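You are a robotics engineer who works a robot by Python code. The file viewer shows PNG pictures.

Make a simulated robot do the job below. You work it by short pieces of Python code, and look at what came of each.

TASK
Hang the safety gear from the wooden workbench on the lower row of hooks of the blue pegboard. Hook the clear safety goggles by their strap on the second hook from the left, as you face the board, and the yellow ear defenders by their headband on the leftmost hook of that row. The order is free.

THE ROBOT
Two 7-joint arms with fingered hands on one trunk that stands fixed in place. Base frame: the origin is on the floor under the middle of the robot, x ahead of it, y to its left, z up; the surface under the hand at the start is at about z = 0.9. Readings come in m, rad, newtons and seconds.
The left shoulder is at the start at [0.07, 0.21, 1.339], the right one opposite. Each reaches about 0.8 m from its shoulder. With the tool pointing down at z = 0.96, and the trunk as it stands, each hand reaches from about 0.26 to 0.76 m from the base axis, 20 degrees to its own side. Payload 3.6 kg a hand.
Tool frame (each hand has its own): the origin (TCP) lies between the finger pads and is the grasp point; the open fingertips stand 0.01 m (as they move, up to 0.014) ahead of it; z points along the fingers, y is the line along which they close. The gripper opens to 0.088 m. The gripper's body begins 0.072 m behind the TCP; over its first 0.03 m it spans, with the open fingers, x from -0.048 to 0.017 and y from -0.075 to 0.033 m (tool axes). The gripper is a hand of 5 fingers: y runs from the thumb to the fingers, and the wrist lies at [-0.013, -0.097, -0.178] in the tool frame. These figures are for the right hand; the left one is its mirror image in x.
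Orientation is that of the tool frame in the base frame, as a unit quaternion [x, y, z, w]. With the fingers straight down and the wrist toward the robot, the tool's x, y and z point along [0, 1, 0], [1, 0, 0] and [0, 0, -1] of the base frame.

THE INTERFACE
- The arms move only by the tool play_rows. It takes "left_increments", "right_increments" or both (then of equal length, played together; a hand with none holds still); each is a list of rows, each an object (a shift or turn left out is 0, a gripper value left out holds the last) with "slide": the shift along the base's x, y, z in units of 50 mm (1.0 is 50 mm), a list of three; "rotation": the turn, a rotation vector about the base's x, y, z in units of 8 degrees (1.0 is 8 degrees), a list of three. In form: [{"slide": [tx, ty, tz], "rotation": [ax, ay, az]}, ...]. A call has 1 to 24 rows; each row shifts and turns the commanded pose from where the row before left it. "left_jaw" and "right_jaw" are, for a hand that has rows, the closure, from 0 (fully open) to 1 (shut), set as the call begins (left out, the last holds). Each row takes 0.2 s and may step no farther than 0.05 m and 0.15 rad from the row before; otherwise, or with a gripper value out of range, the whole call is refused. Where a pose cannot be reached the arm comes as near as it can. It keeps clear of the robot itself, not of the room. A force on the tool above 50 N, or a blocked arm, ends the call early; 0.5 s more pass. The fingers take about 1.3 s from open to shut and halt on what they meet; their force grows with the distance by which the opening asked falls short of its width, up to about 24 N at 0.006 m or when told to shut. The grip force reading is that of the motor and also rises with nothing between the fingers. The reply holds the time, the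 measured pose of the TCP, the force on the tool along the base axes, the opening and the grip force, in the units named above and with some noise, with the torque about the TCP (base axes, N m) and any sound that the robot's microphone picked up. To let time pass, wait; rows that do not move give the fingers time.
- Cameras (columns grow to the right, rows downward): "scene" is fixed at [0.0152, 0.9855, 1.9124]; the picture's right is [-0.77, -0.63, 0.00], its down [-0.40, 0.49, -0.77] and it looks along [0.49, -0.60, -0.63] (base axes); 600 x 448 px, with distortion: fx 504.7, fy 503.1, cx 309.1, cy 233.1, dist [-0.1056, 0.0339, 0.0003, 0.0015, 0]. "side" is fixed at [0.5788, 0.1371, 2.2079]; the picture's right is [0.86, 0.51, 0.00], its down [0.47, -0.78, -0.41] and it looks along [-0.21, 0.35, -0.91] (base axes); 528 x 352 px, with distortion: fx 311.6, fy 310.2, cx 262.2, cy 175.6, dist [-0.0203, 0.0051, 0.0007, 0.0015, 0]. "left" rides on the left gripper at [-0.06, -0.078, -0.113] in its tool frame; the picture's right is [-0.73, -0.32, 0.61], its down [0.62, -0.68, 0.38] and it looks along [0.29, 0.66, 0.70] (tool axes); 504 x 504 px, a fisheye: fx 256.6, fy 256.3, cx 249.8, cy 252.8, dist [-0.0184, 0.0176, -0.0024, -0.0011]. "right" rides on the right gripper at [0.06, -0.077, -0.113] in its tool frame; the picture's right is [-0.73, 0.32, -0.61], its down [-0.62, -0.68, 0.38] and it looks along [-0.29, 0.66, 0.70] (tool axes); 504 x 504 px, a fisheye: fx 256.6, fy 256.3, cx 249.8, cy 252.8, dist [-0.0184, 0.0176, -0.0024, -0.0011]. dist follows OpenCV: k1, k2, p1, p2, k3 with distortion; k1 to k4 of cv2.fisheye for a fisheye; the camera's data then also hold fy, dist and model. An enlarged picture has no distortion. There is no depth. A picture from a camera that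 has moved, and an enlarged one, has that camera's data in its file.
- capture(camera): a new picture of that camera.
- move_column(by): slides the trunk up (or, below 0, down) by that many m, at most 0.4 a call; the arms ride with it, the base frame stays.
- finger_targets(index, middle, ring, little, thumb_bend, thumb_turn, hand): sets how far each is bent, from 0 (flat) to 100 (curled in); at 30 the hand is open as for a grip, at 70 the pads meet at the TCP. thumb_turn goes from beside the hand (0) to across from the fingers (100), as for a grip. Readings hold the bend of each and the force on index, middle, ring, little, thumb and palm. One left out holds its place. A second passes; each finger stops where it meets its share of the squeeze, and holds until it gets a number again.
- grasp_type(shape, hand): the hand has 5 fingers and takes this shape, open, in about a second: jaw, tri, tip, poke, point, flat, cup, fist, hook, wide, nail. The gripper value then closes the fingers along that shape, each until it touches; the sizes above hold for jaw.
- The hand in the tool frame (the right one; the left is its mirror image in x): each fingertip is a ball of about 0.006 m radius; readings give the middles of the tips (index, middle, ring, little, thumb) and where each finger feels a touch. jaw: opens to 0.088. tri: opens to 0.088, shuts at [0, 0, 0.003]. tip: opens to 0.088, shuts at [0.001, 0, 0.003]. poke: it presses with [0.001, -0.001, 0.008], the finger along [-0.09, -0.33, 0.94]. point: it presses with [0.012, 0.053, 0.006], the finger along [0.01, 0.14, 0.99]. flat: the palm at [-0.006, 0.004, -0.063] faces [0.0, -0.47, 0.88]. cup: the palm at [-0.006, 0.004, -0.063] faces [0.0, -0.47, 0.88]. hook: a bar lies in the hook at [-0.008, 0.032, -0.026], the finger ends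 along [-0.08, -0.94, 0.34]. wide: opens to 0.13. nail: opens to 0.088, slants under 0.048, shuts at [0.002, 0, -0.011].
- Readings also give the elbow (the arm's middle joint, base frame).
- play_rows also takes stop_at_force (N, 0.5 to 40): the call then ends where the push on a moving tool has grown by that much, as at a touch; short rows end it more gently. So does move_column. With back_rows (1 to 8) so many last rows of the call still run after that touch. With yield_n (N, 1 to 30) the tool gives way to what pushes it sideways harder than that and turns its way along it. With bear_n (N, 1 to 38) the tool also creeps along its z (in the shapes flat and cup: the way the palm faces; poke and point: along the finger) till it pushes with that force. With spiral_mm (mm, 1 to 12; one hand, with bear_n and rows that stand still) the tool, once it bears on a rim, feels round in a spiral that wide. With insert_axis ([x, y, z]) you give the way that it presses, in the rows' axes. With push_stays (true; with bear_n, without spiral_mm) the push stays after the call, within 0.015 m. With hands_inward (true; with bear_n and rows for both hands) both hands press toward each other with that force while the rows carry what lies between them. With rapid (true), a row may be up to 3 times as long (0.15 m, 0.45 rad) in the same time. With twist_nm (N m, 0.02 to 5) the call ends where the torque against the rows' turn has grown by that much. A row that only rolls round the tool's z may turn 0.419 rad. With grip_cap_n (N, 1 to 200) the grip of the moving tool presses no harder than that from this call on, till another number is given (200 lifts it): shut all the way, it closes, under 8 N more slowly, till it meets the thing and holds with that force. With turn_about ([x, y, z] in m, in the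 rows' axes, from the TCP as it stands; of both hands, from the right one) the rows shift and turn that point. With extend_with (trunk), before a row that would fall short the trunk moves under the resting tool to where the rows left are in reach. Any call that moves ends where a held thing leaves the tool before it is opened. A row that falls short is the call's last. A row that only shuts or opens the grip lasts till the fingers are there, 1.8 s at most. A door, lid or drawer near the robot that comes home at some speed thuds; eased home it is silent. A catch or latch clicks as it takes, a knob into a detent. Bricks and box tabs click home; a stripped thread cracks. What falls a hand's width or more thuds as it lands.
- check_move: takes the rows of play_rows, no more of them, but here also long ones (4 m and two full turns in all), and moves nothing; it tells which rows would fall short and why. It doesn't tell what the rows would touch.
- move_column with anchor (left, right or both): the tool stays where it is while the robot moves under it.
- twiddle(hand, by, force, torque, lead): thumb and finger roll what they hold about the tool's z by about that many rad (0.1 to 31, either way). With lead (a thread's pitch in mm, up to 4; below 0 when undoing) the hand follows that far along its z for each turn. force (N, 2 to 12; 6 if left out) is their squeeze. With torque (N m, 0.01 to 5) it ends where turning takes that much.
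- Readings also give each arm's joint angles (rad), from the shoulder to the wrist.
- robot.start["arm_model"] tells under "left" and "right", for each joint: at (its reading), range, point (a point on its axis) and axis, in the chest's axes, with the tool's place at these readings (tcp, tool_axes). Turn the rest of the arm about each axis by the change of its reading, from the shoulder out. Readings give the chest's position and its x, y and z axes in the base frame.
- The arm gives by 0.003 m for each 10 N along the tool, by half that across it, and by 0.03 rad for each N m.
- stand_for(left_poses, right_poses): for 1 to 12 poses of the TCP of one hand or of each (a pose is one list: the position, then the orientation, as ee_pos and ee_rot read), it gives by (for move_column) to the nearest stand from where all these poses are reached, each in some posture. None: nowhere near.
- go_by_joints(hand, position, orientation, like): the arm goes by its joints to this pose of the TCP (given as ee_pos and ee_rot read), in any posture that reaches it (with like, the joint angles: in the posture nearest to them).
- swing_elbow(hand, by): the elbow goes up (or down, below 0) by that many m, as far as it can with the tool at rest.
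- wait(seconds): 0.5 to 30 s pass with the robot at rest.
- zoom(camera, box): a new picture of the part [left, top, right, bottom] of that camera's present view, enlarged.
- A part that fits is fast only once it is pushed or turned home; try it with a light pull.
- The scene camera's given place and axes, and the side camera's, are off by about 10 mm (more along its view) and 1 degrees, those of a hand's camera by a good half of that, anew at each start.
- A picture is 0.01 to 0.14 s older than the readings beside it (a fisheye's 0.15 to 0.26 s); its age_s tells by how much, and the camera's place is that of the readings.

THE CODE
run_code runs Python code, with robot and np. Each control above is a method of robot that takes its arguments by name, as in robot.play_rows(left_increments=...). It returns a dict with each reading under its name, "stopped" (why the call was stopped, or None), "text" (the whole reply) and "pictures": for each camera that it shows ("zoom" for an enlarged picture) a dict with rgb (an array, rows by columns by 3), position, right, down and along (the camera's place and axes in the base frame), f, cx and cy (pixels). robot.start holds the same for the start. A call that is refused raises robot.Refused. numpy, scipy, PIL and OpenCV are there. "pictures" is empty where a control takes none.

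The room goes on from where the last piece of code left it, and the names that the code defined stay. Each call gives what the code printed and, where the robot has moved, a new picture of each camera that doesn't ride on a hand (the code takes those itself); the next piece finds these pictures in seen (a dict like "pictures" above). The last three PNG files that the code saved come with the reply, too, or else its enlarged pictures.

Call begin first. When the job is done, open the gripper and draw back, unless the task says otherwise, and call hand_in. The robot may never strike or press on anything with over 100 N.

Request:
begin()

```text
The code runs in /workdir/runs/start0.
clock: 0.0
left_ee_pos: [0.3615, 0.3858, 1.5224]
left_ee_rot: [0.706, 0.708, -0.001, 0.0]
left_contact_force: [0.1, 0.6, -0.8]
left_torque: [0.03, 0.0, -0.05]
left_finger_gap: 0.0876
left_grasp_force: 0.0
left_shape: jaw
left_bend: [30.0, 30.0, 30.0, 30.0, 30.0, 97.0]
left_finger forces: [0.0, 0.1, 0.0, 0.0, 0.0, 0.0]
left_fingertips: [[-0.0057, 0.0494, 0.0019], [0.0083, 0.0497, 0.0028], [0.0234, 0.05, 0.0001], [0.0359, 0.0478, -0.0153], [0.0002, -0.0503, 0.0009]]
left_joint angles: [0.387, 2.328, 0.199, 1.642, 2.295, -1.41, 0.19]
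left_elbow: [0.0145, 0.4289, 1.5469]
right_ee_pos: [0.4101, 0.0292, 1.5041]
right_ee_rot: [0.707, 0.707, -0.001, 0.0]
right_contact_force: [-0.6, -0.3, 0.9]
right_torque: [0.0, -0.03, 0.01]
right_finger_gap: 0.0875
right_grasp_force: 0.1
right_shape: jaw
right_bend: [30.0, 30.0, 30.0, 30.0, 30.0, 97.0]
right_finger forces: [0.1, 0.0, 0.0, 0.0, 0.0, 0.0]
right_fingertips: [[0.0055, 0.0485, 0.0024], [-0.01, 0.0497, 0.0028], [-0.0227, 0.0505, 0.0005], [-0.0365, 0.048, -0.0159], [-0.0002, -0.0503, 0.0007]]
right_joint angles: [2.8, 0.194, -1.93, 1.506, -0.979, 1.41, -1.983]
right_elbow: [0.1826, -0.2433, 1.6249]
trunk travel left (down, up): [-0.875, 0.065]
chest position: [0.0024, 0.0013, 1.3389]
chest axes: [[1.0, 0.0, -0.0013], [0.0, 1.0, -0.0014], [0.0013, 0.0014, 1.0]]
at 0 s; pictures: scene, side
```

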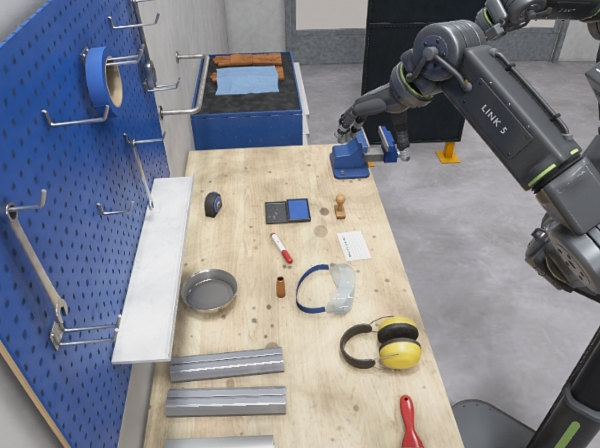

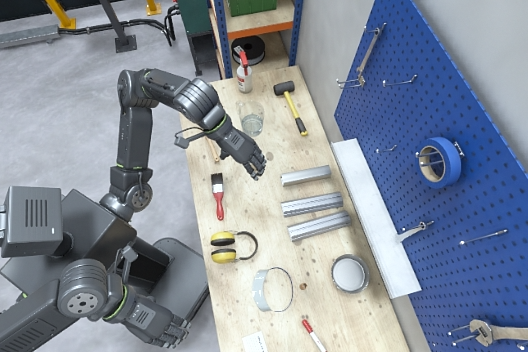

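```python
import json
from PIL import Image
print(robot.start.keys())
for k,v in robot.start['pictures'].items():
    print(k,{a:(b if a!='rgb' else b.shape) for a,b in v.items()})
print(json.dumps(robot.start['arm_model'],default=lambda o:np.asarray(o).tolist()))
def save(p,name,scale=1):
    im=Image.fromarray(np.asarray(p['rgb']).astype(np.uint8))
    if scale!=1: im=im.resize((int(im.width*scale),int(im.height*scale)),Image.LANCZOS)
    im.save(name)
L=robot.capture(camera='left'); R=robot.capture(camera='right')
print(L['text'])
for k,v in L['pictures'].items():
    print(k,{a:(b if a!='rgb' else b.shape) for a,b in v.items()})
save(L['pictures']['left'],'l.png',2); save(R['pictures']['right'],'r.png',2)
save(robot.start['pictures']['scene'],'s.png',2)
```

```text
dict_keys(['stopped', 'text', 'clock', 'left_ee_pos', 'left_ee_rot', 'left_contact_force', 'left_torque', 'left_finger_gap', 'left_grasp_force', 'left_shape', 'left_bend', 'left_finger forces', 'left_fingertips', 'left_joint angles', 'left_elbow', 'right_ee_pos', 'right_ee_rot', 'right_contact_force', 'right_torque', 'right_finger_gap', 'right_grasp_force', 'right_shape', 'right_bend', 'right_finger forces', 'right_fingertips', 'right_joint angles', 'right_elbow', 'trunk travel left (down, up)', 'chest position', 'chest axes', 'pictures', 'arm_model'])
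scene {'position': array([0.0152, 0.9855, 1.9124]), 'right': array([-0.7727, -0.6347,  0.    ]), 'down': array([-0.4026,  0.4901, -0.7731]), 'along': array([ 0.4907, -0.5974, -0.6342]), 'f': 504.7, 'cx': 309.1, 'cy': 233.1, 'fy': 503.1, 'dist': array([-0.1056,  0.0339,  0.0003,  0.0015,  0.    ]), 'model': 'radial', 'age_s': 0.088, 'rgb': (448, 600, 3)}
right {'position': array([0.3333, 0.0884, 1.6185]), 'right': array([ 0.3232, -0.7251,  0.608 ]), 'down': array([-0.6816, -0.6241, -0.3819]), 'along': array([ 0.6564, -0.291 , -0.6961]), 'f': 256.6, 'cx': 249.8, 'cy': 252.8, 'fy': 256.3, 'dist': array([-0.0184,  0.0176, -0.0024, -0.0011]), 'model': 'fisheye', 'age_s': 0.243, 'rgb': (504, 504, 3)}
left {'position': array([0.2847, 0.3258, 1.6347]), 'right': array([-0.3235, -0.7264, -0.6065]), 'down': array([-0.6815,  0.6235, -0.3832]), 'along': array([ 0.6564,  0.2894, -0.6967]), 'f': 256.6, 'cx': 249.8, 'cy': 252.8, 'fy': 256.3, 'dist': array([-0.0184,  0.0176, -0.0024, -0.0011]), 'model': 'fisheye', 'age_s': 0.187, 'rgb': (504, 504, 3)}
side {'position': array([0.5788, 0.1371, 2.2079]), 'right': array([0.8583, 0.5131, 0.    ]), 'down': array([ 0.4678, -0.7826, -0.4108]), 'along': array([-0.2108,  0.3526, -0.9117]), 'f': 311.6, 'cx': 262.2, 'cy': 175.6, 'fy': 310.2, 'dist': array([-0.0203,  0.0051,  0.0007,  0.0015,  0.    ]), 'model': 'radial', 'age_s': 0.091, 'rgb': (352, 528, 3)}
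{"left": {"at": [0.38694, 2.32844, 0.19862, 1.64201, 2.29546, -1.41058, 0.19024], "range": [[-1.15192, 2.96706], [-0.40143, 2.56563], [-2.56563, 2.56563], [0.03491, 2.51327], [-2.86234, 2.86234], [-1.41372, 1.41372], [-3.00197, 3.00197]], "point": [[0.0682, 0.1405, 0.0004], [0.0682, 0.2085, 0.0005], [0.0442, 0.2753, 0.0591], [0.0132, 0.4271, 0.2106], [0.0884, 0.4304, 0.2727], [0.2606, 0.3933, 0.3632], [0.2938, 0.3934, 0.3194]], "axis": [[0.0, -1.0, -0.0014], [0.9255, -0.0005, 0.3787], [0.2602, -0.7256, -0.637], [0.4522, 0.6745, -0.5835], [-0.8694, 0.1875, -0.4571], [-0.1509, -0.9818, -0.1157], [-0.6032, -0.0013, 0.7976]], "slides": [false, false, false, false, false, false, false], "tcp": [0.3578, 0.381, 0.1856], "tool_axes": [[0.0001, 1.0, 0.0017], [1.0, -0.0001, 0.0017], [0.0017, 0.0017, -1.0]]}, "right": {"at": [2.79898, 0.19321, -1.93016, 1.50604, -0.97861, 1.40988, -1.98322], "range": [[-1.15192, 2.96706], [-0.40143, 2.56563], [-2.56563, 2.56563], [0.03491, 2.51327], [-2.86234, 2.86234], [-1.41372, 1.41372], [-3.00197, 3.00197]], "point": [[0.0682, -0.1442, 0.0], [0.0682, -0.2121, -0.0001], [0.0984, -0.2299, 0.085], [0.1804, -0.2447, 0.2851], [0.2276, -0.1678, 0.3224], [0.3092, 0.0113, 0.3447], [0.3423, 0.0114, 0.3008]], "axis": [[0.0, -1.0, -0.0014], [0.9423, 0.0005, -0.3347], [0.3285, -0.1933, 0.9245], [-0.8595, 0.3447, 0.3774], [0.4121, 0.9042, 0.1127], [-0.7307, 0.4018, -0.552], [0.6033, 0.0016, -0.7975]], "slides": [false, false, false, false, false, false, false], "tcp": [0.4064, 0.0242, 0.1671], "tool_axes": [[-0.0001, 1.0, 0.0019], [1.0, 0.0001, 0.0019], [0.0019, 0.0019, -1.0]]}}
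taken
left {'position': array([0.2847, 0.3258, 1.6347]), 'right': array([-0.3235, -0.7264, -0.6065]), 'down': array([-0.6815,  0.6235, -0.3832]), 'along': array([ 0.6564,  0.2894, -0.6967]), 'f': 256.6, 'cx': 249.8, 'cy': 252.8, 'fy': 256.3, 'dist': array([-0.0184,  0.0176, -0.0024, -0.0011]), 'model': 'fisheye', 'age_s': 0.187, 'rgb': (504, 504, 3)}
at 0 s; pictures: l.png, r.png, s.png
```

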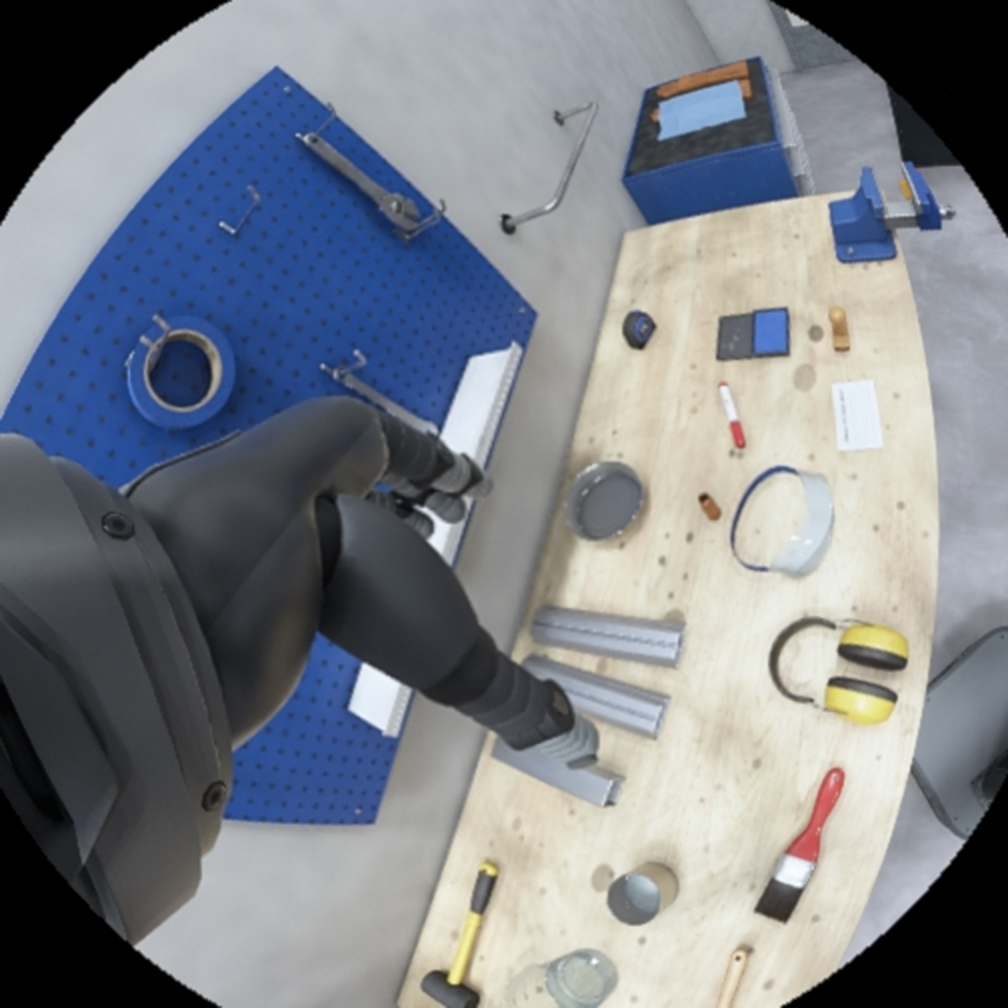

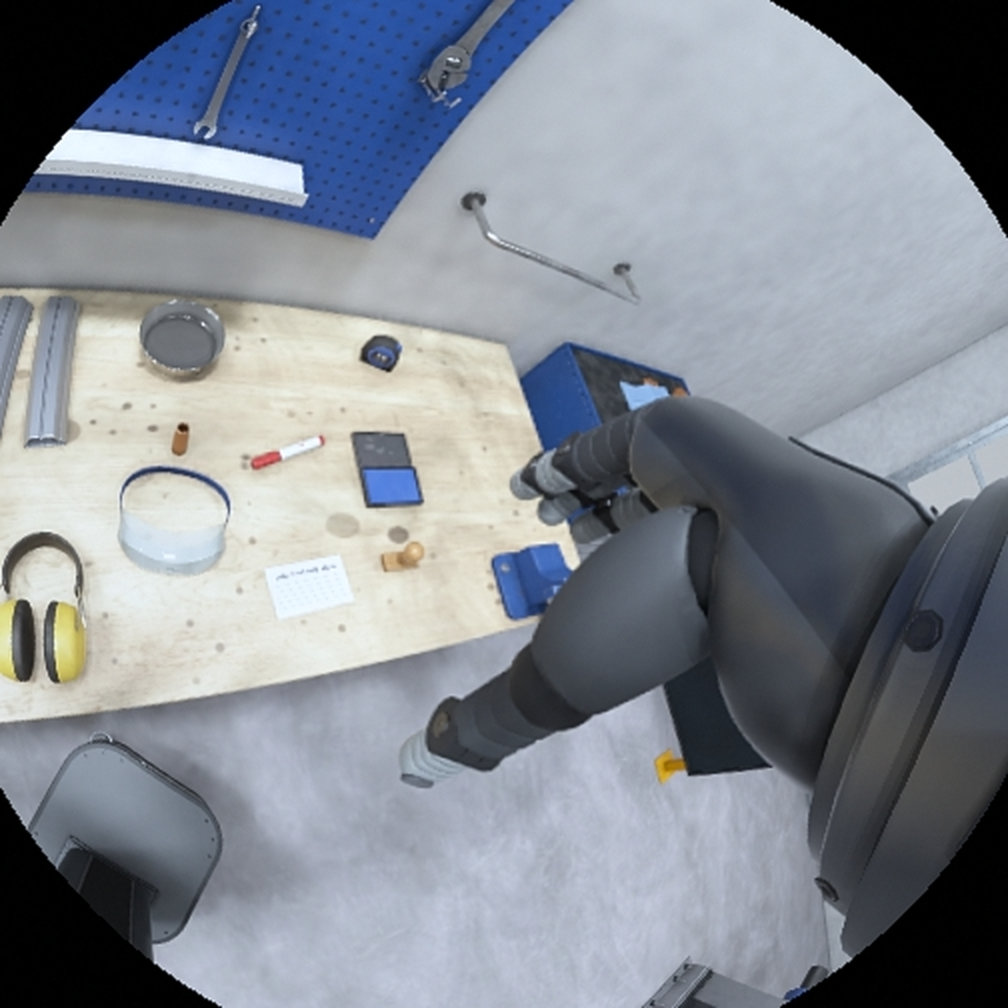

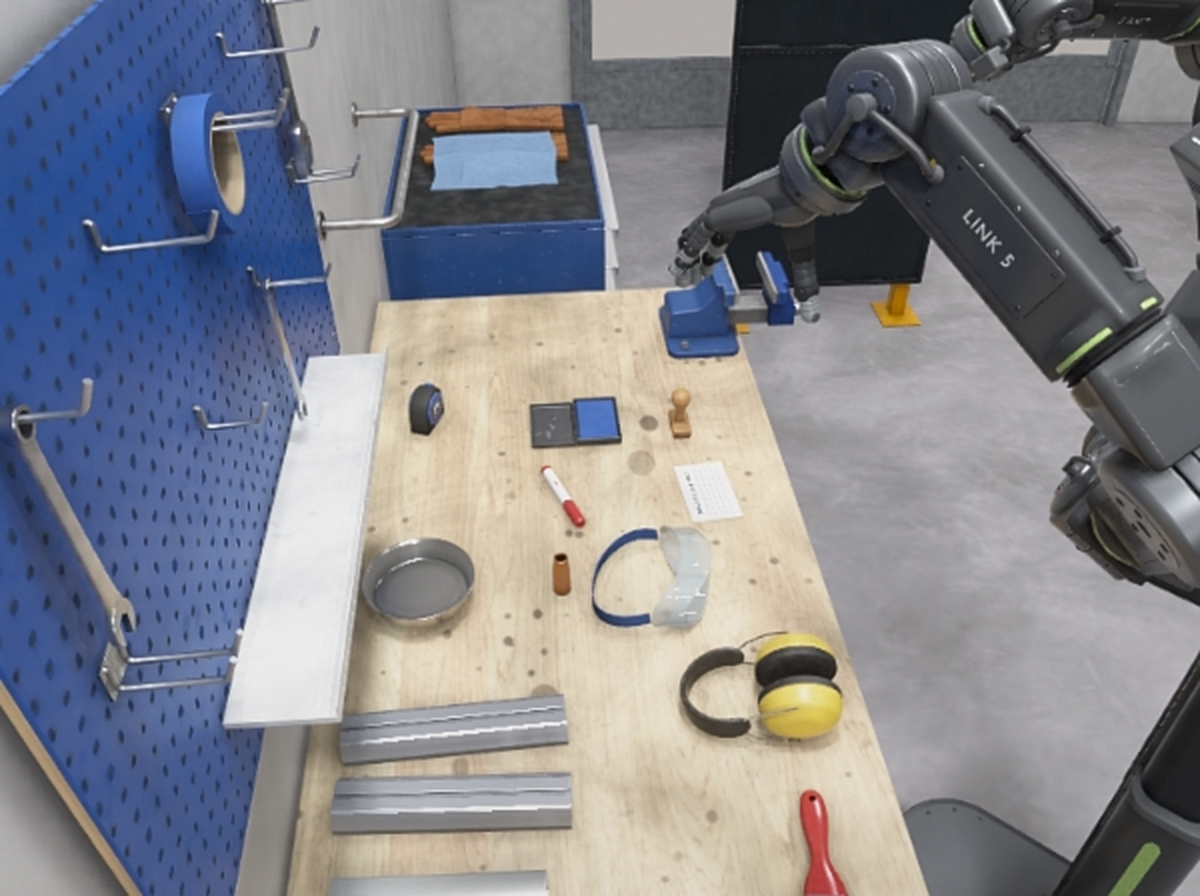

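```python
import cv2
from scipy.spatial.transform import Rotation as Rot
def ray(p,u,v):
    fx=p['f']; fy=p.get('fy',fx); 
    K=np.array([[fx,0,p['cx']],[0,fy,p['cy']],[0,0,1.]])
    m=p.get('model',None)
    pt=np.array([[[u,v]]],float)
    if m=='fisheye':
        xd=(u-p['cx'])/fx; yd=(v-p['cy'])/fy
        rd=np.hypot(xd,yd); th=rd; k=p['dist']
        for i in range(30):
            f=th*(1+k[0]*th**2+k[1]*th**4+k[2]*th**6+k[3]*th**8)-rd
            df=1+3*k[0]*th**2+5*k[1]*th**4+7*k[2]*th**6+9*k[3]*th**8
            th-=f/df
        d=np.array([np.sin(th)*xd/max(rd,1e-9),np.sin(th)*yd/max(rd,1e-9),np.cos(th)])
    elif m=='radial':
        x,y=cv2.undistortPoints(pt,K,np.asarray(p['dist'],float)).ravel(); d=np.array([x,y,1])
    else:
        d=np.array([(u-p['cx'])/fx,(v-p['cy'])/fy,1])
    w=d[0]*np.asarray(p['right'])+d[1]*np.asarray(p['down'])+d[2]*np.asarray(p['along'])
    return np.asarray(p['position'],float),w/np.linalg.norm(w)
def proj(p,X):
    X=np.atleast_2d(np.asarray(X,float))-np.asarray(p['position'])
    c=np.stack([X@np.asarray(p['right']),X@np.asarray(p['down']),X@np.asarray(p['along'])],1)
    fx=p['f']; fy=p.get('fy',fx); m=p.get('model',None)
    if m=='fisheye':
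        r=np.hypot(c[:,0],c[:,1]); th=np.arctan2(r,c[:,2]); k=p['dist']
        td=th*(1+k[0]*th**2+k[1]*th**4+k[2]*th**6+k[3]*th**8)
        x=td*c[:,0]/np.maximum(r,1e-9); y=td*c[:,1]/np.maximum(r,1e-9)
    else:
        x=c[:,0]/c[:,2]; y=c[:,1]/c[:,2]
        if m=='radial':
            k1,k2,p1,p2,k3=p['dist']; r2=x*x+y*y; s=1+k1*r2+k2*r2**2+k3*r2**3
            x,y=x*s+2*p1*x*y+p2*(r2+2*x*x), y*s+p1*(r2+2*y*y)+2*p2*x*y
    return np.stack([fx*x+p['cx'],fy*y+p['cy']],1)
def tri(*obs):
    A=np.zeros((3,3)); b=np.zeros(3); rs=[]
    for p,u,v in obs:
        o,d=ray(p,u,v); M=np.eye(3)-np.outer(d,d); A+=M; b+=M@o; rs.append((o,M))
    X=np.linalg.solve(A,b)
    return X.round(4),[round(float(np.linalg.norm(M@(X-o))),4) for o,M in rs]
def onplane(p,u,v,axis=2,val=0.9):
    o,d=ray(p,u,v); return (o+d*(val-o[axis])/d[axis]).round(4)
S0=robot.start['pictures']['scene']; D0=robot.start['pictures']['side']; L0=L['pictures']['left']; R0=R['pictures']['right']
z1=robot.zoom(camera='side',box=[300,0,528,230]); z2=robot.zoom(camera='side',box=[330,150,528,352]); z3=robot.zoom(camera='scene',box=[0,0,230,380])
for i,z in enumerate([z1,z2,z3]):
    p=z['pictures']['zoom']; print({a:(b if a!='rgb' else b.shape) for a,b in p.items()}); save(p,f'z{i}.png')
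```

```text
{'position': array([0.5788, 0.1371, 2.2079]), 'right': array([0.8583, 0.5131, 0.    ]), 'down': array([ 0.4678, -0.7826, -0.4108]), 'along': array([-0.2108,  0.3526, -0.9117]), 'f': 471.2, 'cx': 120.1, 'cy': 270.8, 'age_s': 0.091, 'rgb': (354, 528, 3)}
{'position': array([0.5788, 0.1371, 2.2079]), 'right': array([0.8583, 0.5131, 0.    ]), 'down': array([ 0.4678, -0.7826, -0.4108]), 'along': array([-0.2108,  0.3526, -0.9117]), 'f': 537.4, 'cx': 62.7, 'cy': 45.0, 'age_s': 0.091, 'rgb': (354, 528, 3)}
{'position': array([0.0152, 0.9855, 1.9124]), 'right': array([-0.7727, -0.6347,  0.    ]), 'down': array([-0.4026,  0.4901, -0.7731]), 'along': array([ 0.4907, -0.5974, -0.6342]), 'f': 560.0, 'cx': 371.9, 'cy': 275.2, 'age_s': 0.088, 'rgb': (447, 600, 3)}
at 0 s; pictures: z0.png, z1.png, z2.png
```

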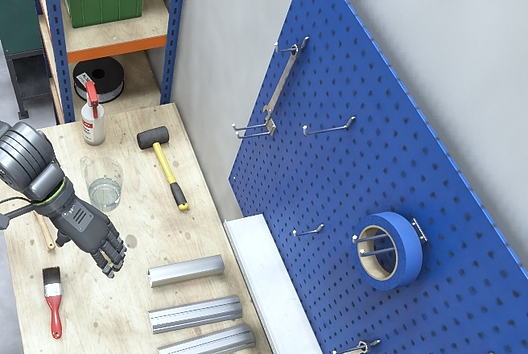

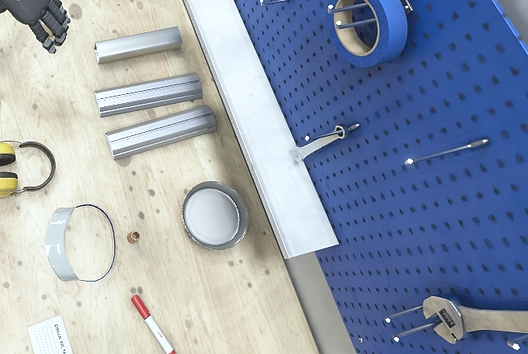

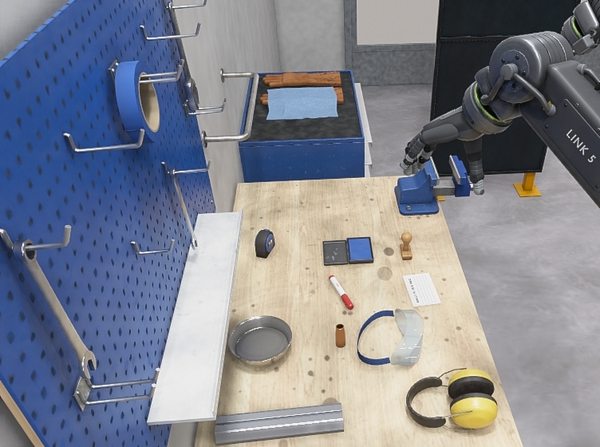

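```python
Z={}
def zoom(cam,box,name):
    z=robot.zoom(camera=cam,box=box); p=z['pictures']['zoom']; Z[name]=p; save(p,name+'.png',1.5); return p
zoom('scene',[30,290,150,380],'sc_h1'); zoom('side',[320,55,395,105],'sd_h1'); zoom('scene',[70,175,170,250],'sc_h2')
```

```text
at 0 s; pictures: sc_h1.png, sd_h1.png, sc_h2.png
```

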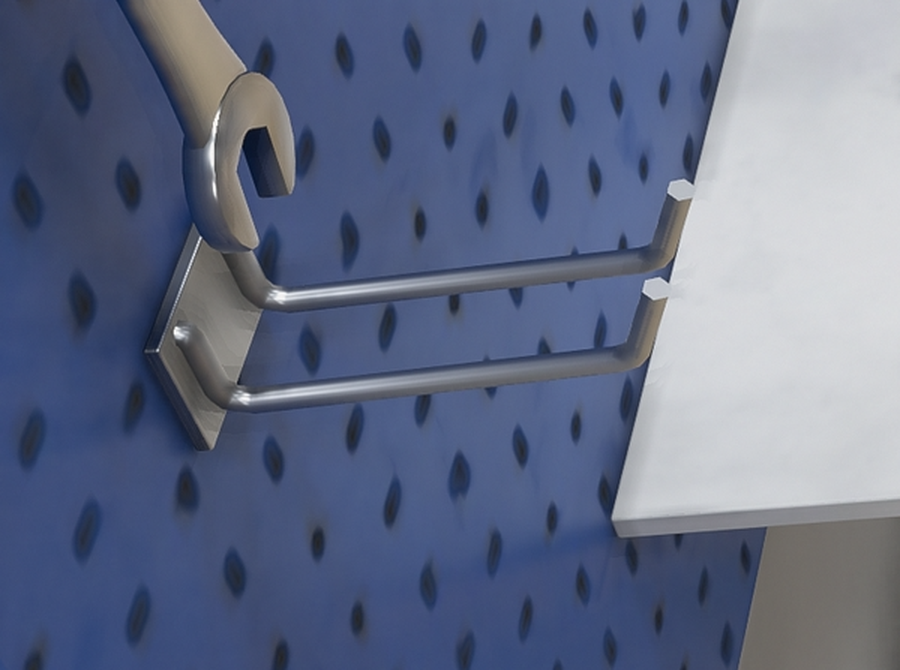

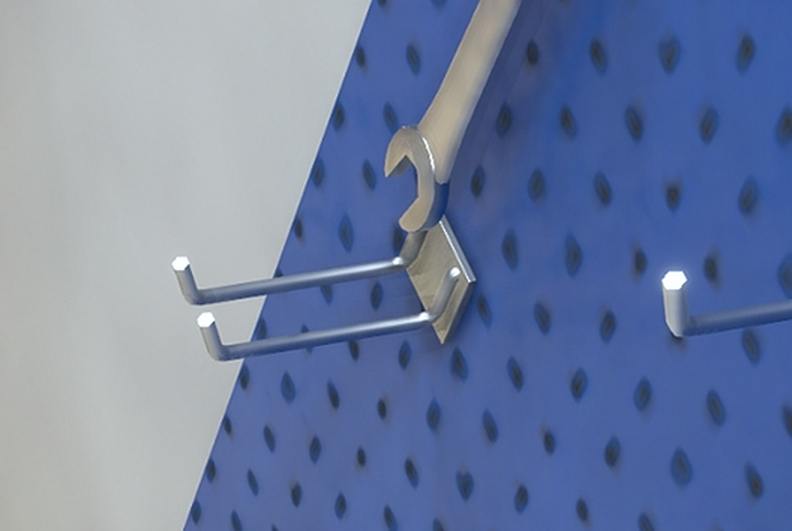

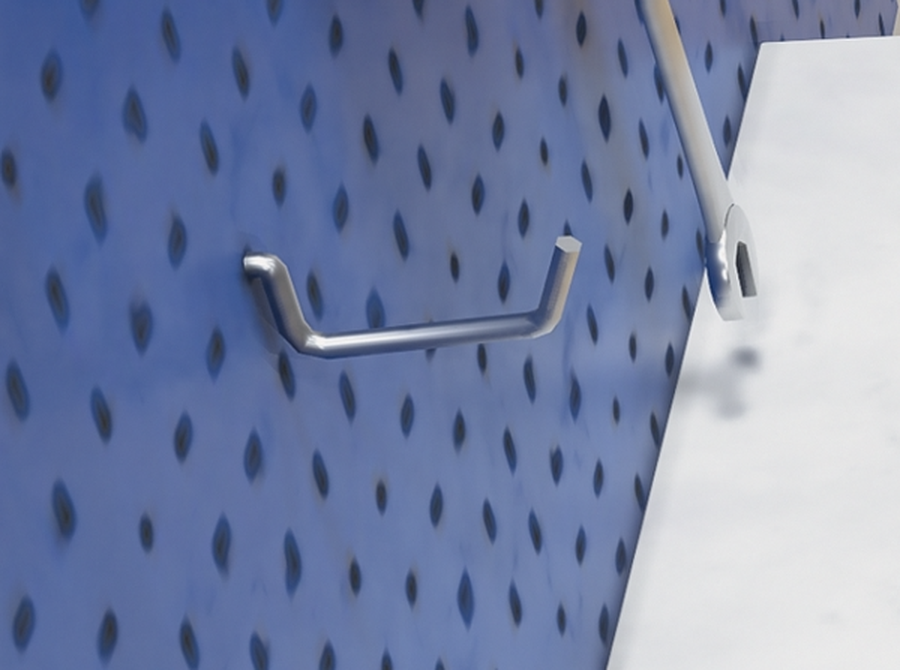

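```python
zoom('side',[350,125,425,175],'sd_h2'); zoom('scene',[280,250,440,380],'sc_it'); zoom('side',[190,220,325,320],'sd_it')
```

```text
at 0 s; pictures: sd_h2.png, sc_it.png, sd_it.png
```

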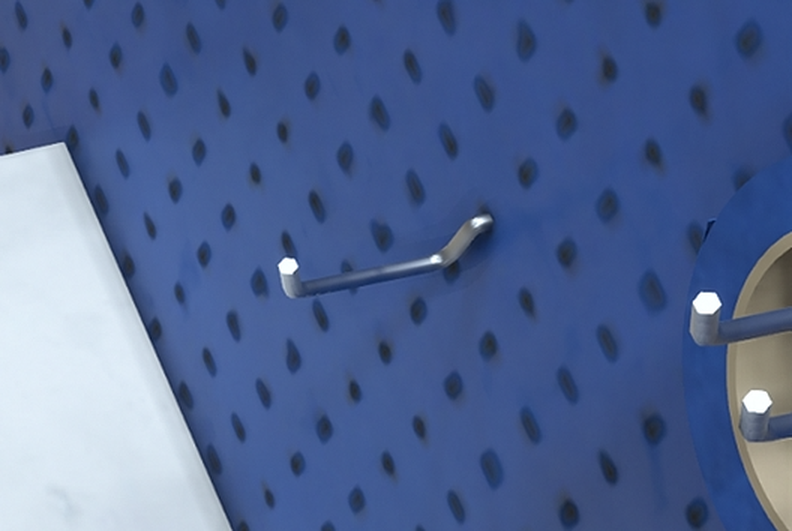

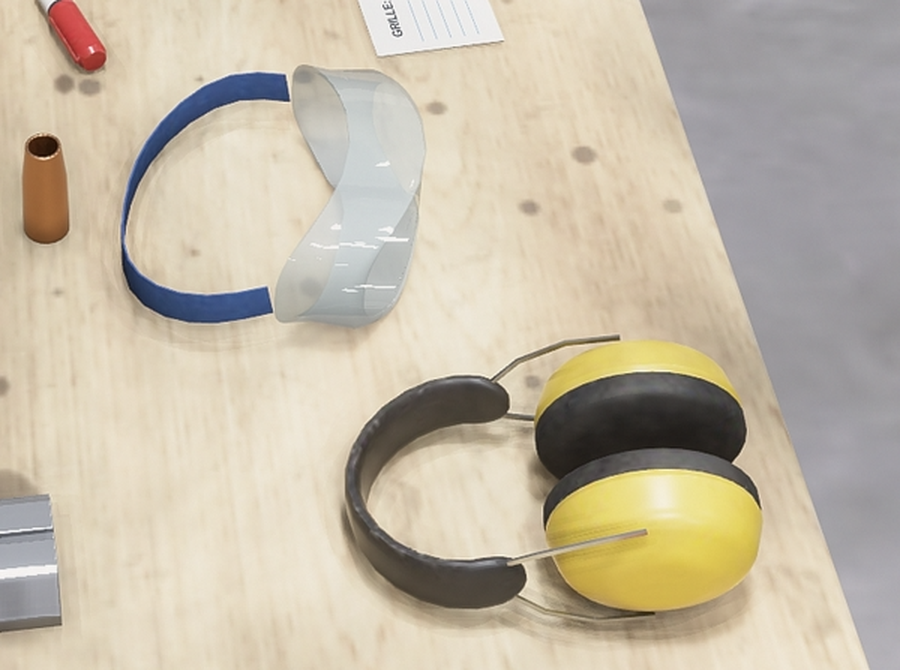

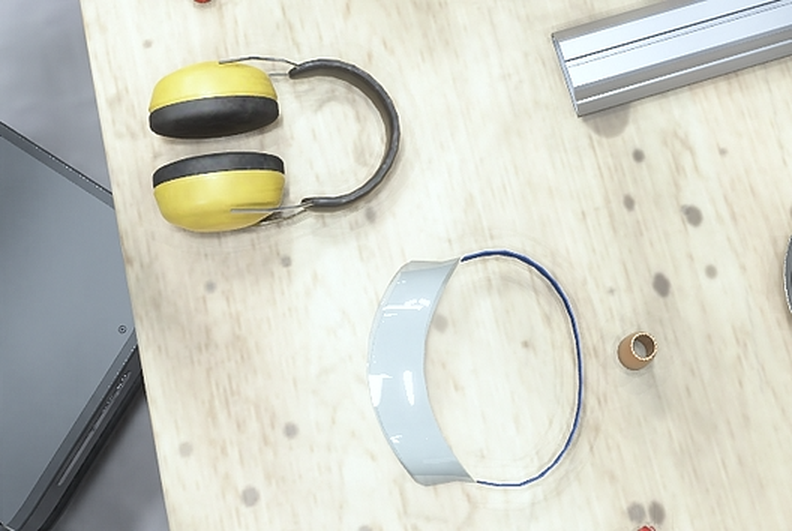

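```python
def zz(n,u,v,s=1.5): return (Z[n],(u+.5)/s-.5,(v+.5)/s-.5)
print('h1 tip far-left', tri(zz('sc_h1',655,289),zz('sd_h1',181,263)))
print('h1 tip right', tri(zz('sc_h1',680,189),zz('sd_h1',206,319)))
print('h1 knee left', tri(zz('sc_h1',632,356),zz('sd_h1',194,297)))
print('h1 knee right', tri(zz('sc_h1',657,258),zz('sd_h1',218,353)))
print('h1 root left', tri(zz('sc_h1',236,398),zz('sd_h1',402,264)))
print('h1 root right', tri(zz('sc_h1',272,298),zz('sd_h1',430,319)))
print('h2 tip', tri(zz('sc_h2',568,244),zz('sd_h2',289,265)))
print('h2 knee', tri(zz('sc_h2',543,323),zz('sd_h2',295,290)))
print('h2 root', tri(zz('sc_h2',310,345),zz('sd_h2',442,261)))
print('h2 board', tri(zz('sc_h2',246,263),zz('sd_h2',490,221)))
print('shelf corner back left', tri(zz('sc_h1',615,520),zz('sd_h2',65,143)))
print('bottle top', tri(zz('sc_it',44,145),zz('sd_it',643,345)))
print('goggle strap end L top', tri(zz('sc_it',268,288),zz('sd_it',462,259)))
print('goggle strap end R top', tri(zz('sc_it',287,74),zz('sd_it',477,483)))
print('wire end L', tri(zz('sc_it',647,532),zz('sd_it',220,61)))
print('wire end R', tri(zz('sc_it',619,338),zz('sd_it',231,210)))
print('knot', tri(zz('sc_it',529,207),zz('sd_it',290,430)))
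print('knot', tri(zz('sc_it',584,154),zz('sd_it',250,496)))
print('bench edge', onplane(D0,213,290),onplane(D0,190,150),onplane(S0,460,440),onplane(S0,380,190))
for n,pts in [('sd_it',[(398,135),(305,68),(310,203),(150,110),(155,190),(215,62),(215,232),(368,375),(582,370),(505,252),(505,486)])]:
    for u,v in pts: print((u,v),onplane(*zz(n,u,v),2,0.94))
```

```text
h1 tip far-left (array([0.4349, 0.8348, 1.4482]), [0.0012, 0.0012])
h1 tip right (array([0.4503, 0.8193, 1.4485]), [0.0013, 0.0013])
h1 knee left (array([0.4406, 0.8404, 1.4313]), [0.0012, 0.0012])
h1 knee right (array([0.456 , 0.825 , 1.4312]), [0.0014, 0.0014])
h1 root left (array([0.4888, 0.8877, 1.4276]), [0.0008, 0.0008])
h1 root right (array([0.5046, 0.8724, 1.4275]), [0.0007, 0.0007])
h2 tip (array([0.6392, 0.6653, 1.4483]), [0.0022, 0.0022])
h2 knee (array([0.645 , 0.6712, 1.4308]), [0.0024, 0.0024])
h2 root (array([0.6758, 0.7014, 1.4286]), [0.002, 0.002])
h2 board (array([0.6801, 0.7059, 1.4478]), [0.0022, 0.0022])
shelf corner back left (array([0.5705, 0.8129, 1.2417]), [0.0015, 0.0015])
bottle top (array([0.6636, 0.3066, 0.9908]), [0.0042, 0.0042])
goggle strap end L top (array([0.5249, 0.2949, 0.97  ]), [0.0054, 0.0054])
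goggle strap end R top (array([0.6093, 0.1707, 0.9749]), [0.0053, 0.0053])
wire end L (array([0.2964, 0.3214, 0.9954]), [0.0038, 0.0038])
wire end R (array([0.3646, 0.2345, 0.9964]), [0.0042, 0.0042])
knot (array([0.4759, 0.1321, 0.9298]), [0.0045, 0.0045])
knot (array([0.4748, 0.0806, 0.9307]), [0.0042, 0.0042])
bench edge [0.3649 0.1147 0.9   ] [-0.0901  0.5814  0.9   ] [0.1041 0.3686 0.9   ] [ 0.7578 -0.3141  0.9   ]
(398, 135) [0.4301 0.35   0.94  ]
(305, 68) [0.3404 0.3574 0.94  ]
(310, 203) [0.3995 0.2719 0.94  ]
(150, 110) [0.2549 0.2678 0.94  ]
(155, 190) [0.293  0.2195 0.94  ]
(215, 62) [0.2771 0.3251 0.94  ]
(215, 232) [0.3495 0.2171 0.94  ]
(368, 375) [0.5015 0.1901 0.94  ]
(582, 370) [0.6336 0.273  0.94  ]
(505, 252) [0.5442 0.3165 0.94  ]
(505, 486) [0.6237 0.177  0.94  ]
at 0 s; pictures: none, as the robot has not moved
```

```python
import time
zoom('left',[372,290,467,385],'l_ear'); zoom('left',[350,220,435,305],'l_gog'); zoom('right',[0,215,135,350],'r_it')
for n in ['l_ear','l_gog','r_it']: print({a:(b if a!='rgb' else b.shape) for a,b in Z[n].items()})
```

```text
{'position': array([0.2847, 0.3258, 1.6347]), 'right': array([-0.3235, -0.7264, -0.6065]), 'down': array([-0.6815,  0.6235, -0.3832]), 'along': array([ 0.6564,  0.2894, -0.6967]), 'f': 634.0, 'cx': -331.0, 'cy': -52.9, 'age_s': 0.187, 'rgb': (504, 504, 3)}
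{'position': array([0.2847, 0.3258, 1.6347]), 'right': array([-0.3235, -0.7264, -0.6065]), 'down': array([-0.6815,  0.6235, -0.3832]), 'along': array([ 0.6564,  0.2894, -0.6967]), 'f': 1028.2, 'cx': -424.9, 'cy': 202.2, 'age_s': 0.187, 'rgb': (504, 504, 3)}
{'position': array([0.3333, 0.0884, 1.6185]), 'right': array([ 0.3232, -0.7251,  0.608 ]), 'down': array([-0.6816, -0.6241, -0.3819]), 'along': array([ 0.6564, -0.291 , -0.6961]), 'f': 444.1, 'cx': 718.7, 'cy': 162.3, 'age_s': 0.243, 'rgb': (504, 504, 3)}
at 0 s; pictures: l_ear.png, l_gog.png, r_it.png
```

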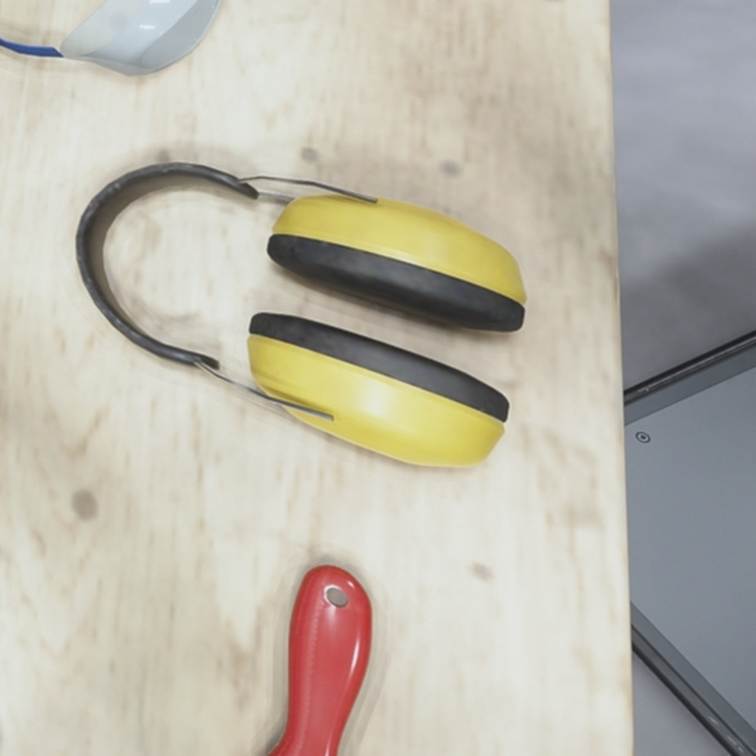

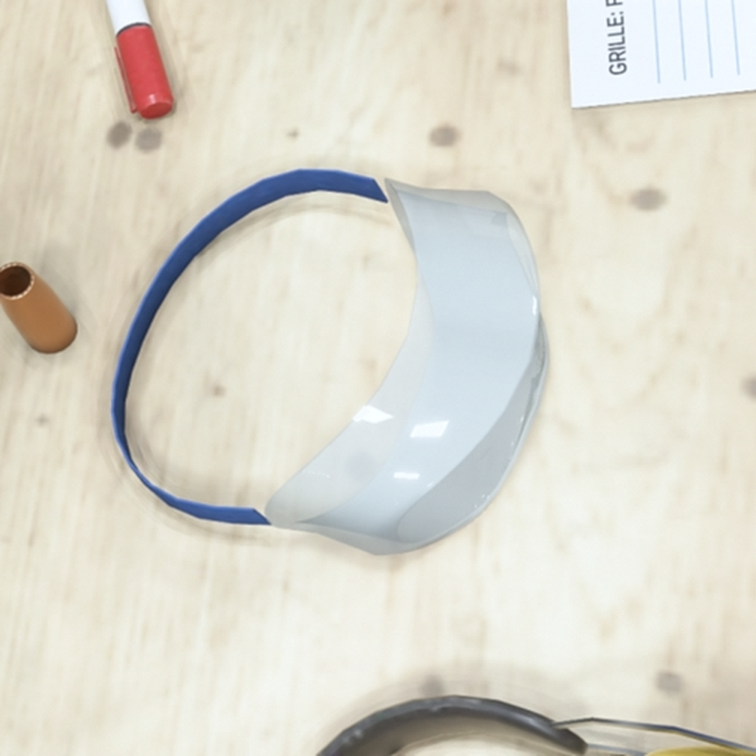

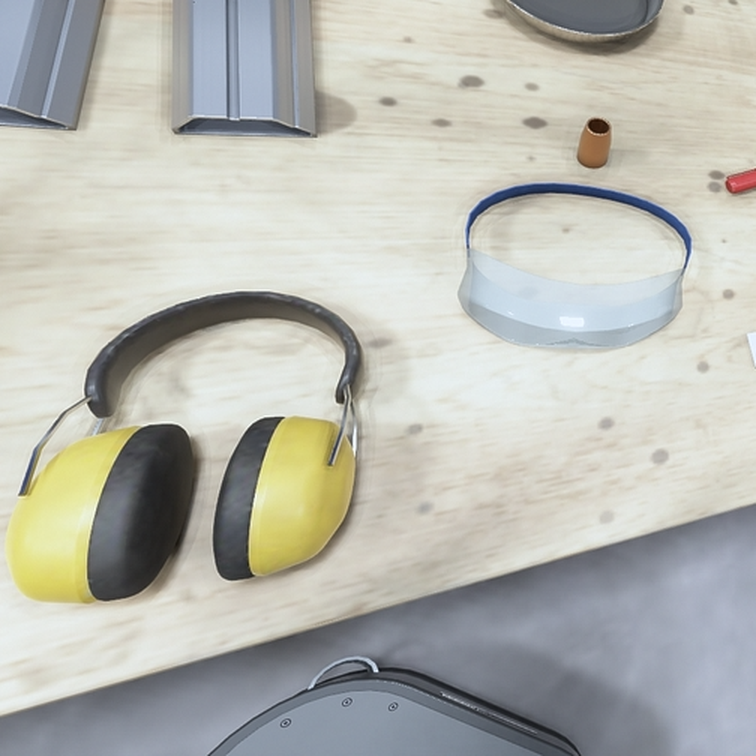

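```python
A=np.array([0.713,0.701,0]);A/=np.linalg.norm(A); UP=np.array([0,0,1.]); B=np.cross(UP,A)
def abz(X): X=np.asarray(X); return np.round(np.stack([X@A,X@B,X@UP],-1),4)
def W(a,b,z): return a*A+b*B+z*UP
def rect(p,O,U,V,ur,vr,res=0.0003,grid=0.01,name=None):
    # image right = U, image down = V
    us=np.arange(ur[0],ur[1],res); vs=np.arange(vr[0],vr[1],res)
    uu,vv=np.meshgrid(us,vs); X=O+uu.reshape(-1,1)*U+vv.reshape(-1,1)*V
    px=proj(p,X).astype(np.float32).reshape(len(vs),len(us),2)
    im=cv2.remap(np.ascontiguousarray(p['rgb']).astype(np.uint8),px[...,0],px[...,1],cv2.INTER_CUBIC)
    if grid:
        ov=im.copy()
        for g in np.arange(np.ceil(ur[0]/grid),ur[1]/grid):
            x=int(round((g*grid-ur[0])/res)); cv2.line(ov,(x,0),(x,im.shape[0]),(255,0,0) if g%5==0 else (0,160,0),1)
        for g in np.arange(np.ceil(vr[0]/grid),vr[1]/grid):
            y=int(round((g*grid-vr[0])/res)); cv2.line(ov,(0,y),(im.shape[1],y),(255,0,0) if g%5==0 else (0,160,0),1)
        im=cv2.addWeighted(ov,0.3,im,0.7,0)
        for g in np.arange(np.ceil(ur[0]/grid/5)*5,ur[1]/grid,5):
            x=int(round((g*grid-ur[0])/res)); cv2.putText(im,'%.2f'%(g*grid),(x+2,14),0,0.45,(255,0,0),1)
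        for g in np.arange(np.ceil(vr[0]/grid/5)*5,vr[1]/grid,5):
            y=int(round((g*grid-vr[0])/res)); cv2.putText(im,'%.2f'%(g*grid),(2,y-2),0,0.45,(255,0,0),1)
    if name: Image.fromarray(im).save(name)
    return im
# knots via hand cameras
print('knot',tri(zz('l_gog',648,198),zz('r_it',606,423)),tri(zz('l_gog',444,135),zz('r_it',703,367)), tri(zz('l_ear',451,169),zz('r_it',424,507)))
print('wire L',tri(zz('l_ear',333,418),zz('r_it',23,495)),'wire R',tri(zz('l_ear',377,201),zz('r_it',330,464)))
print('bottle',tri(zz('l_gog',15,278),zz('r_it',598,126)))
print(abz([0.31,0.27,0.96]),abz([0.56,0.23,0.96]))
rect(Z['l_ear'],W(0,0,0.945),-B,-A,(-0.08,0.11),(-0.58,-0.33),name='a.png')
rect(Z['l_gog'],W(0,0,0.945),-B,-A,(0.09,0.33),(-0.68,-0.46),name='b.png');
```

```text
knot (array([0.4794, 0.1286, 1.0259]), [0.0312, 0.0312]) (array([0.6014, 0.1081, 0.8769]), [0.0385, 0.0385]) (array([0.3694, 0.1784, 0.8743]), [0.0002, 0.0002])
wire L (array([0.2926, 0.317 , 0.9563]), [0.0007, 0.0007]) wire R (array([0.3637, 0.2288, 0.9521]), [0.0003, 0.0003])
bottle (array([0.6769, 0.3054, 0.9396]), [0.0021, 0.0021])
[ 0.4103 -0.0248  0.96  ] [ 0.5606 -0.2286  0.96  ]
at 0 s; pictures: a.png, b.png
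```

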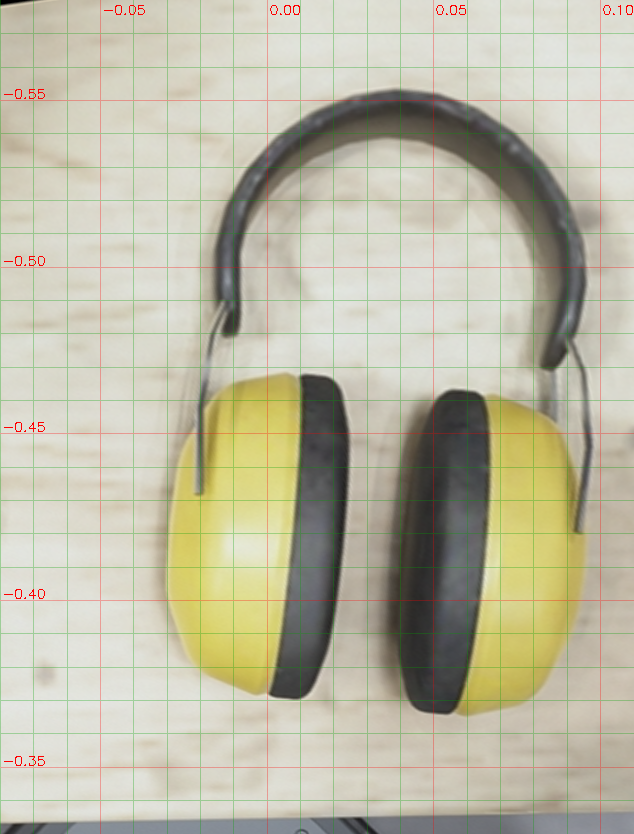

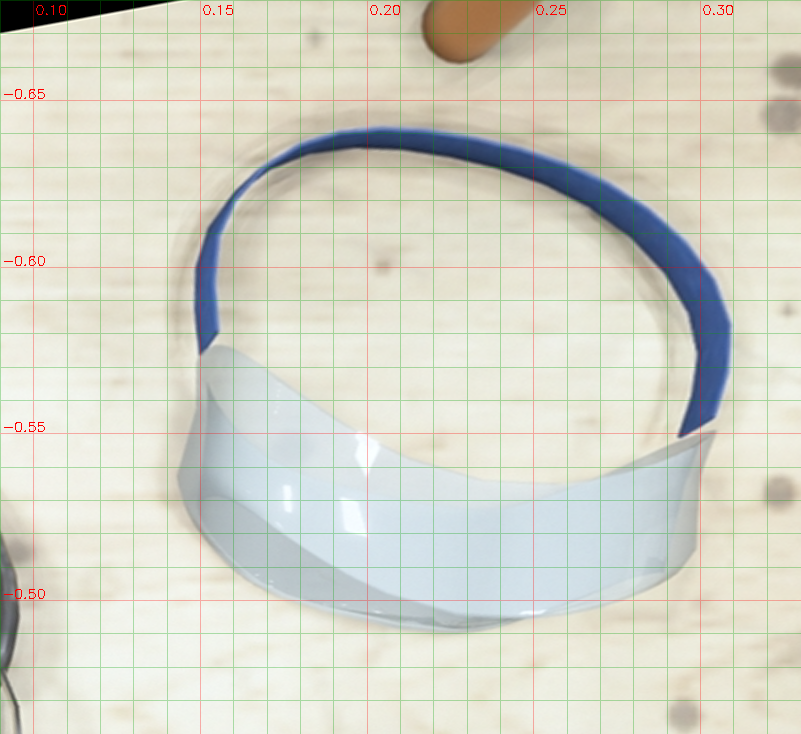

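```python
state={'r':robot.start}
def upd(r):
    if 'left_ee_pos' in r: state['r']=r
    return r
def pose(h):
    r=state['r']; return np.array(r[h+'_ee_pos'],float),Rot.from_quat(r[h+'_ee_rot'])
def frame(y,z):
    z=np.asarray(z,float);z=z/np.linalg.norm(z); y=np.asarray(y,float); y=y-z*(y@z); y/=np.linalg.norm(y)
    return Rot.from_matrix(np.stack([np.cross(y,z),y,z],1))
def mkrows(p0,R0_,p1,R1,step=0.03,astep=0.1,nmin=1):
    d=np.asarray(p1)-p0; rv=(R1*R0_.inv()).as_rotvec()
    n=int(max(nmin,np.ceil(np.linalg.norm(d)/step),np.ceil(np.linalg.norm(rv)/astep)))
    return [{'slide':(d/n/0.05).tolist(),'rotation':(rv/n/np.radians(8)).tolist()} for i in range(n)]
def brief(h,r=None):
    r=r or state['r']; p,R_=np.array(r[h+'_ee_pos']),Rot.from_quat(r[h+'_ee_rot']); M=R_.as_matrix()
    print(h,'t',r.get('clock'),'stopped',r['stopped'],'pos',p,'abz',abz(p),'\n  y_abz',abz(M[:,1]).round(2),'z_abz',abz(M[:,2]).round(2),'F_abz',abz(r[h+'_contact_force']).round(1),'T',abz(r[h+'_torque']).round(2),'gap',r[h+'_finger_gap'],'gf',r[h+'_grasp_force'],'ff',r[h+'_finger forces'],'\n  q',r[h+'_joint angles'],'elbow',r[h+'_elbow'],'chest z',r['chest position'][2])
def goto(h,p1,R1=None,step=0.03,astep=0.1,jaw=None,quiet=False,nmin=1,**kw):
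    p0,R0_=pose(h)
    if R1 is None: R1=R0_
    rows=mkrows(p0,R0_,p1,R1,step,astep,nmin)
    for i in range(0,len(rows),24):
        a={h+'_increments':rows[i:i+24]}
        if jaw is not None: a[h+'_jaw']=jaw
        r=upd(robot.play_rows(**a,**kw))
        if r['stopped']: break
    p,R_=pose(h)
    e=np.linalg.norm(p-p1); ea=(R1*R_.inv()).magnitude()
    if not quiet or r['stopped'] or e>0.004 or ea>0.03: brief(h); print('  err %.4f m %.3f rad'%(e,ea))
    return r
def chk(h,targets):
    p0,R0_=pose(h); rows=[]
    for p1,R1 in targets:
        rows+=mkrows(p0,R0_,p1,R1,10,10); p0,R0_=np.asarray(p1),R1
    r=robot.check_move(**{h+'_increments':rows}); print(r['text']); return r
def yawd(deg): return np.array([np.cos(np.radians(deg)),np.sin(np.radians(deg)),0])
DOWN=-UP
cal=[(np.array([0.42,0.40,1.25]),frame(yawd(0),DOWN)),
     (np.array([0.42,0.36,1.15]),frame(yawd(45),DOWN)),
     (np.array([0.45,0.30,1.15]),frame(yawd(90),DOWN)),
     (np.array([0.35,0.33,1.15]),frame(yawd(130),DOWN))]
chk('left',cal);
```

```text
left hand would fall short: row 4 (row 4: joint 2, 6, 7 at its end (1 is at the shoulder); short by 0.02 m and 0.122 rad; another posture of the arm reaches the last pose; with extend_with the robot looks for a place from which the rows are in reach)
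left fingertips at the last pose, as now bent (base frame): [[0.321, 0.369, 1.149], [0.31, 0.36, 1.148], [0.299, 0.351, 1.151], [0.29, 0.342, 1.167], [0.381, 0.289, 1.15]]
at 0 s; pictures: scene, side
```

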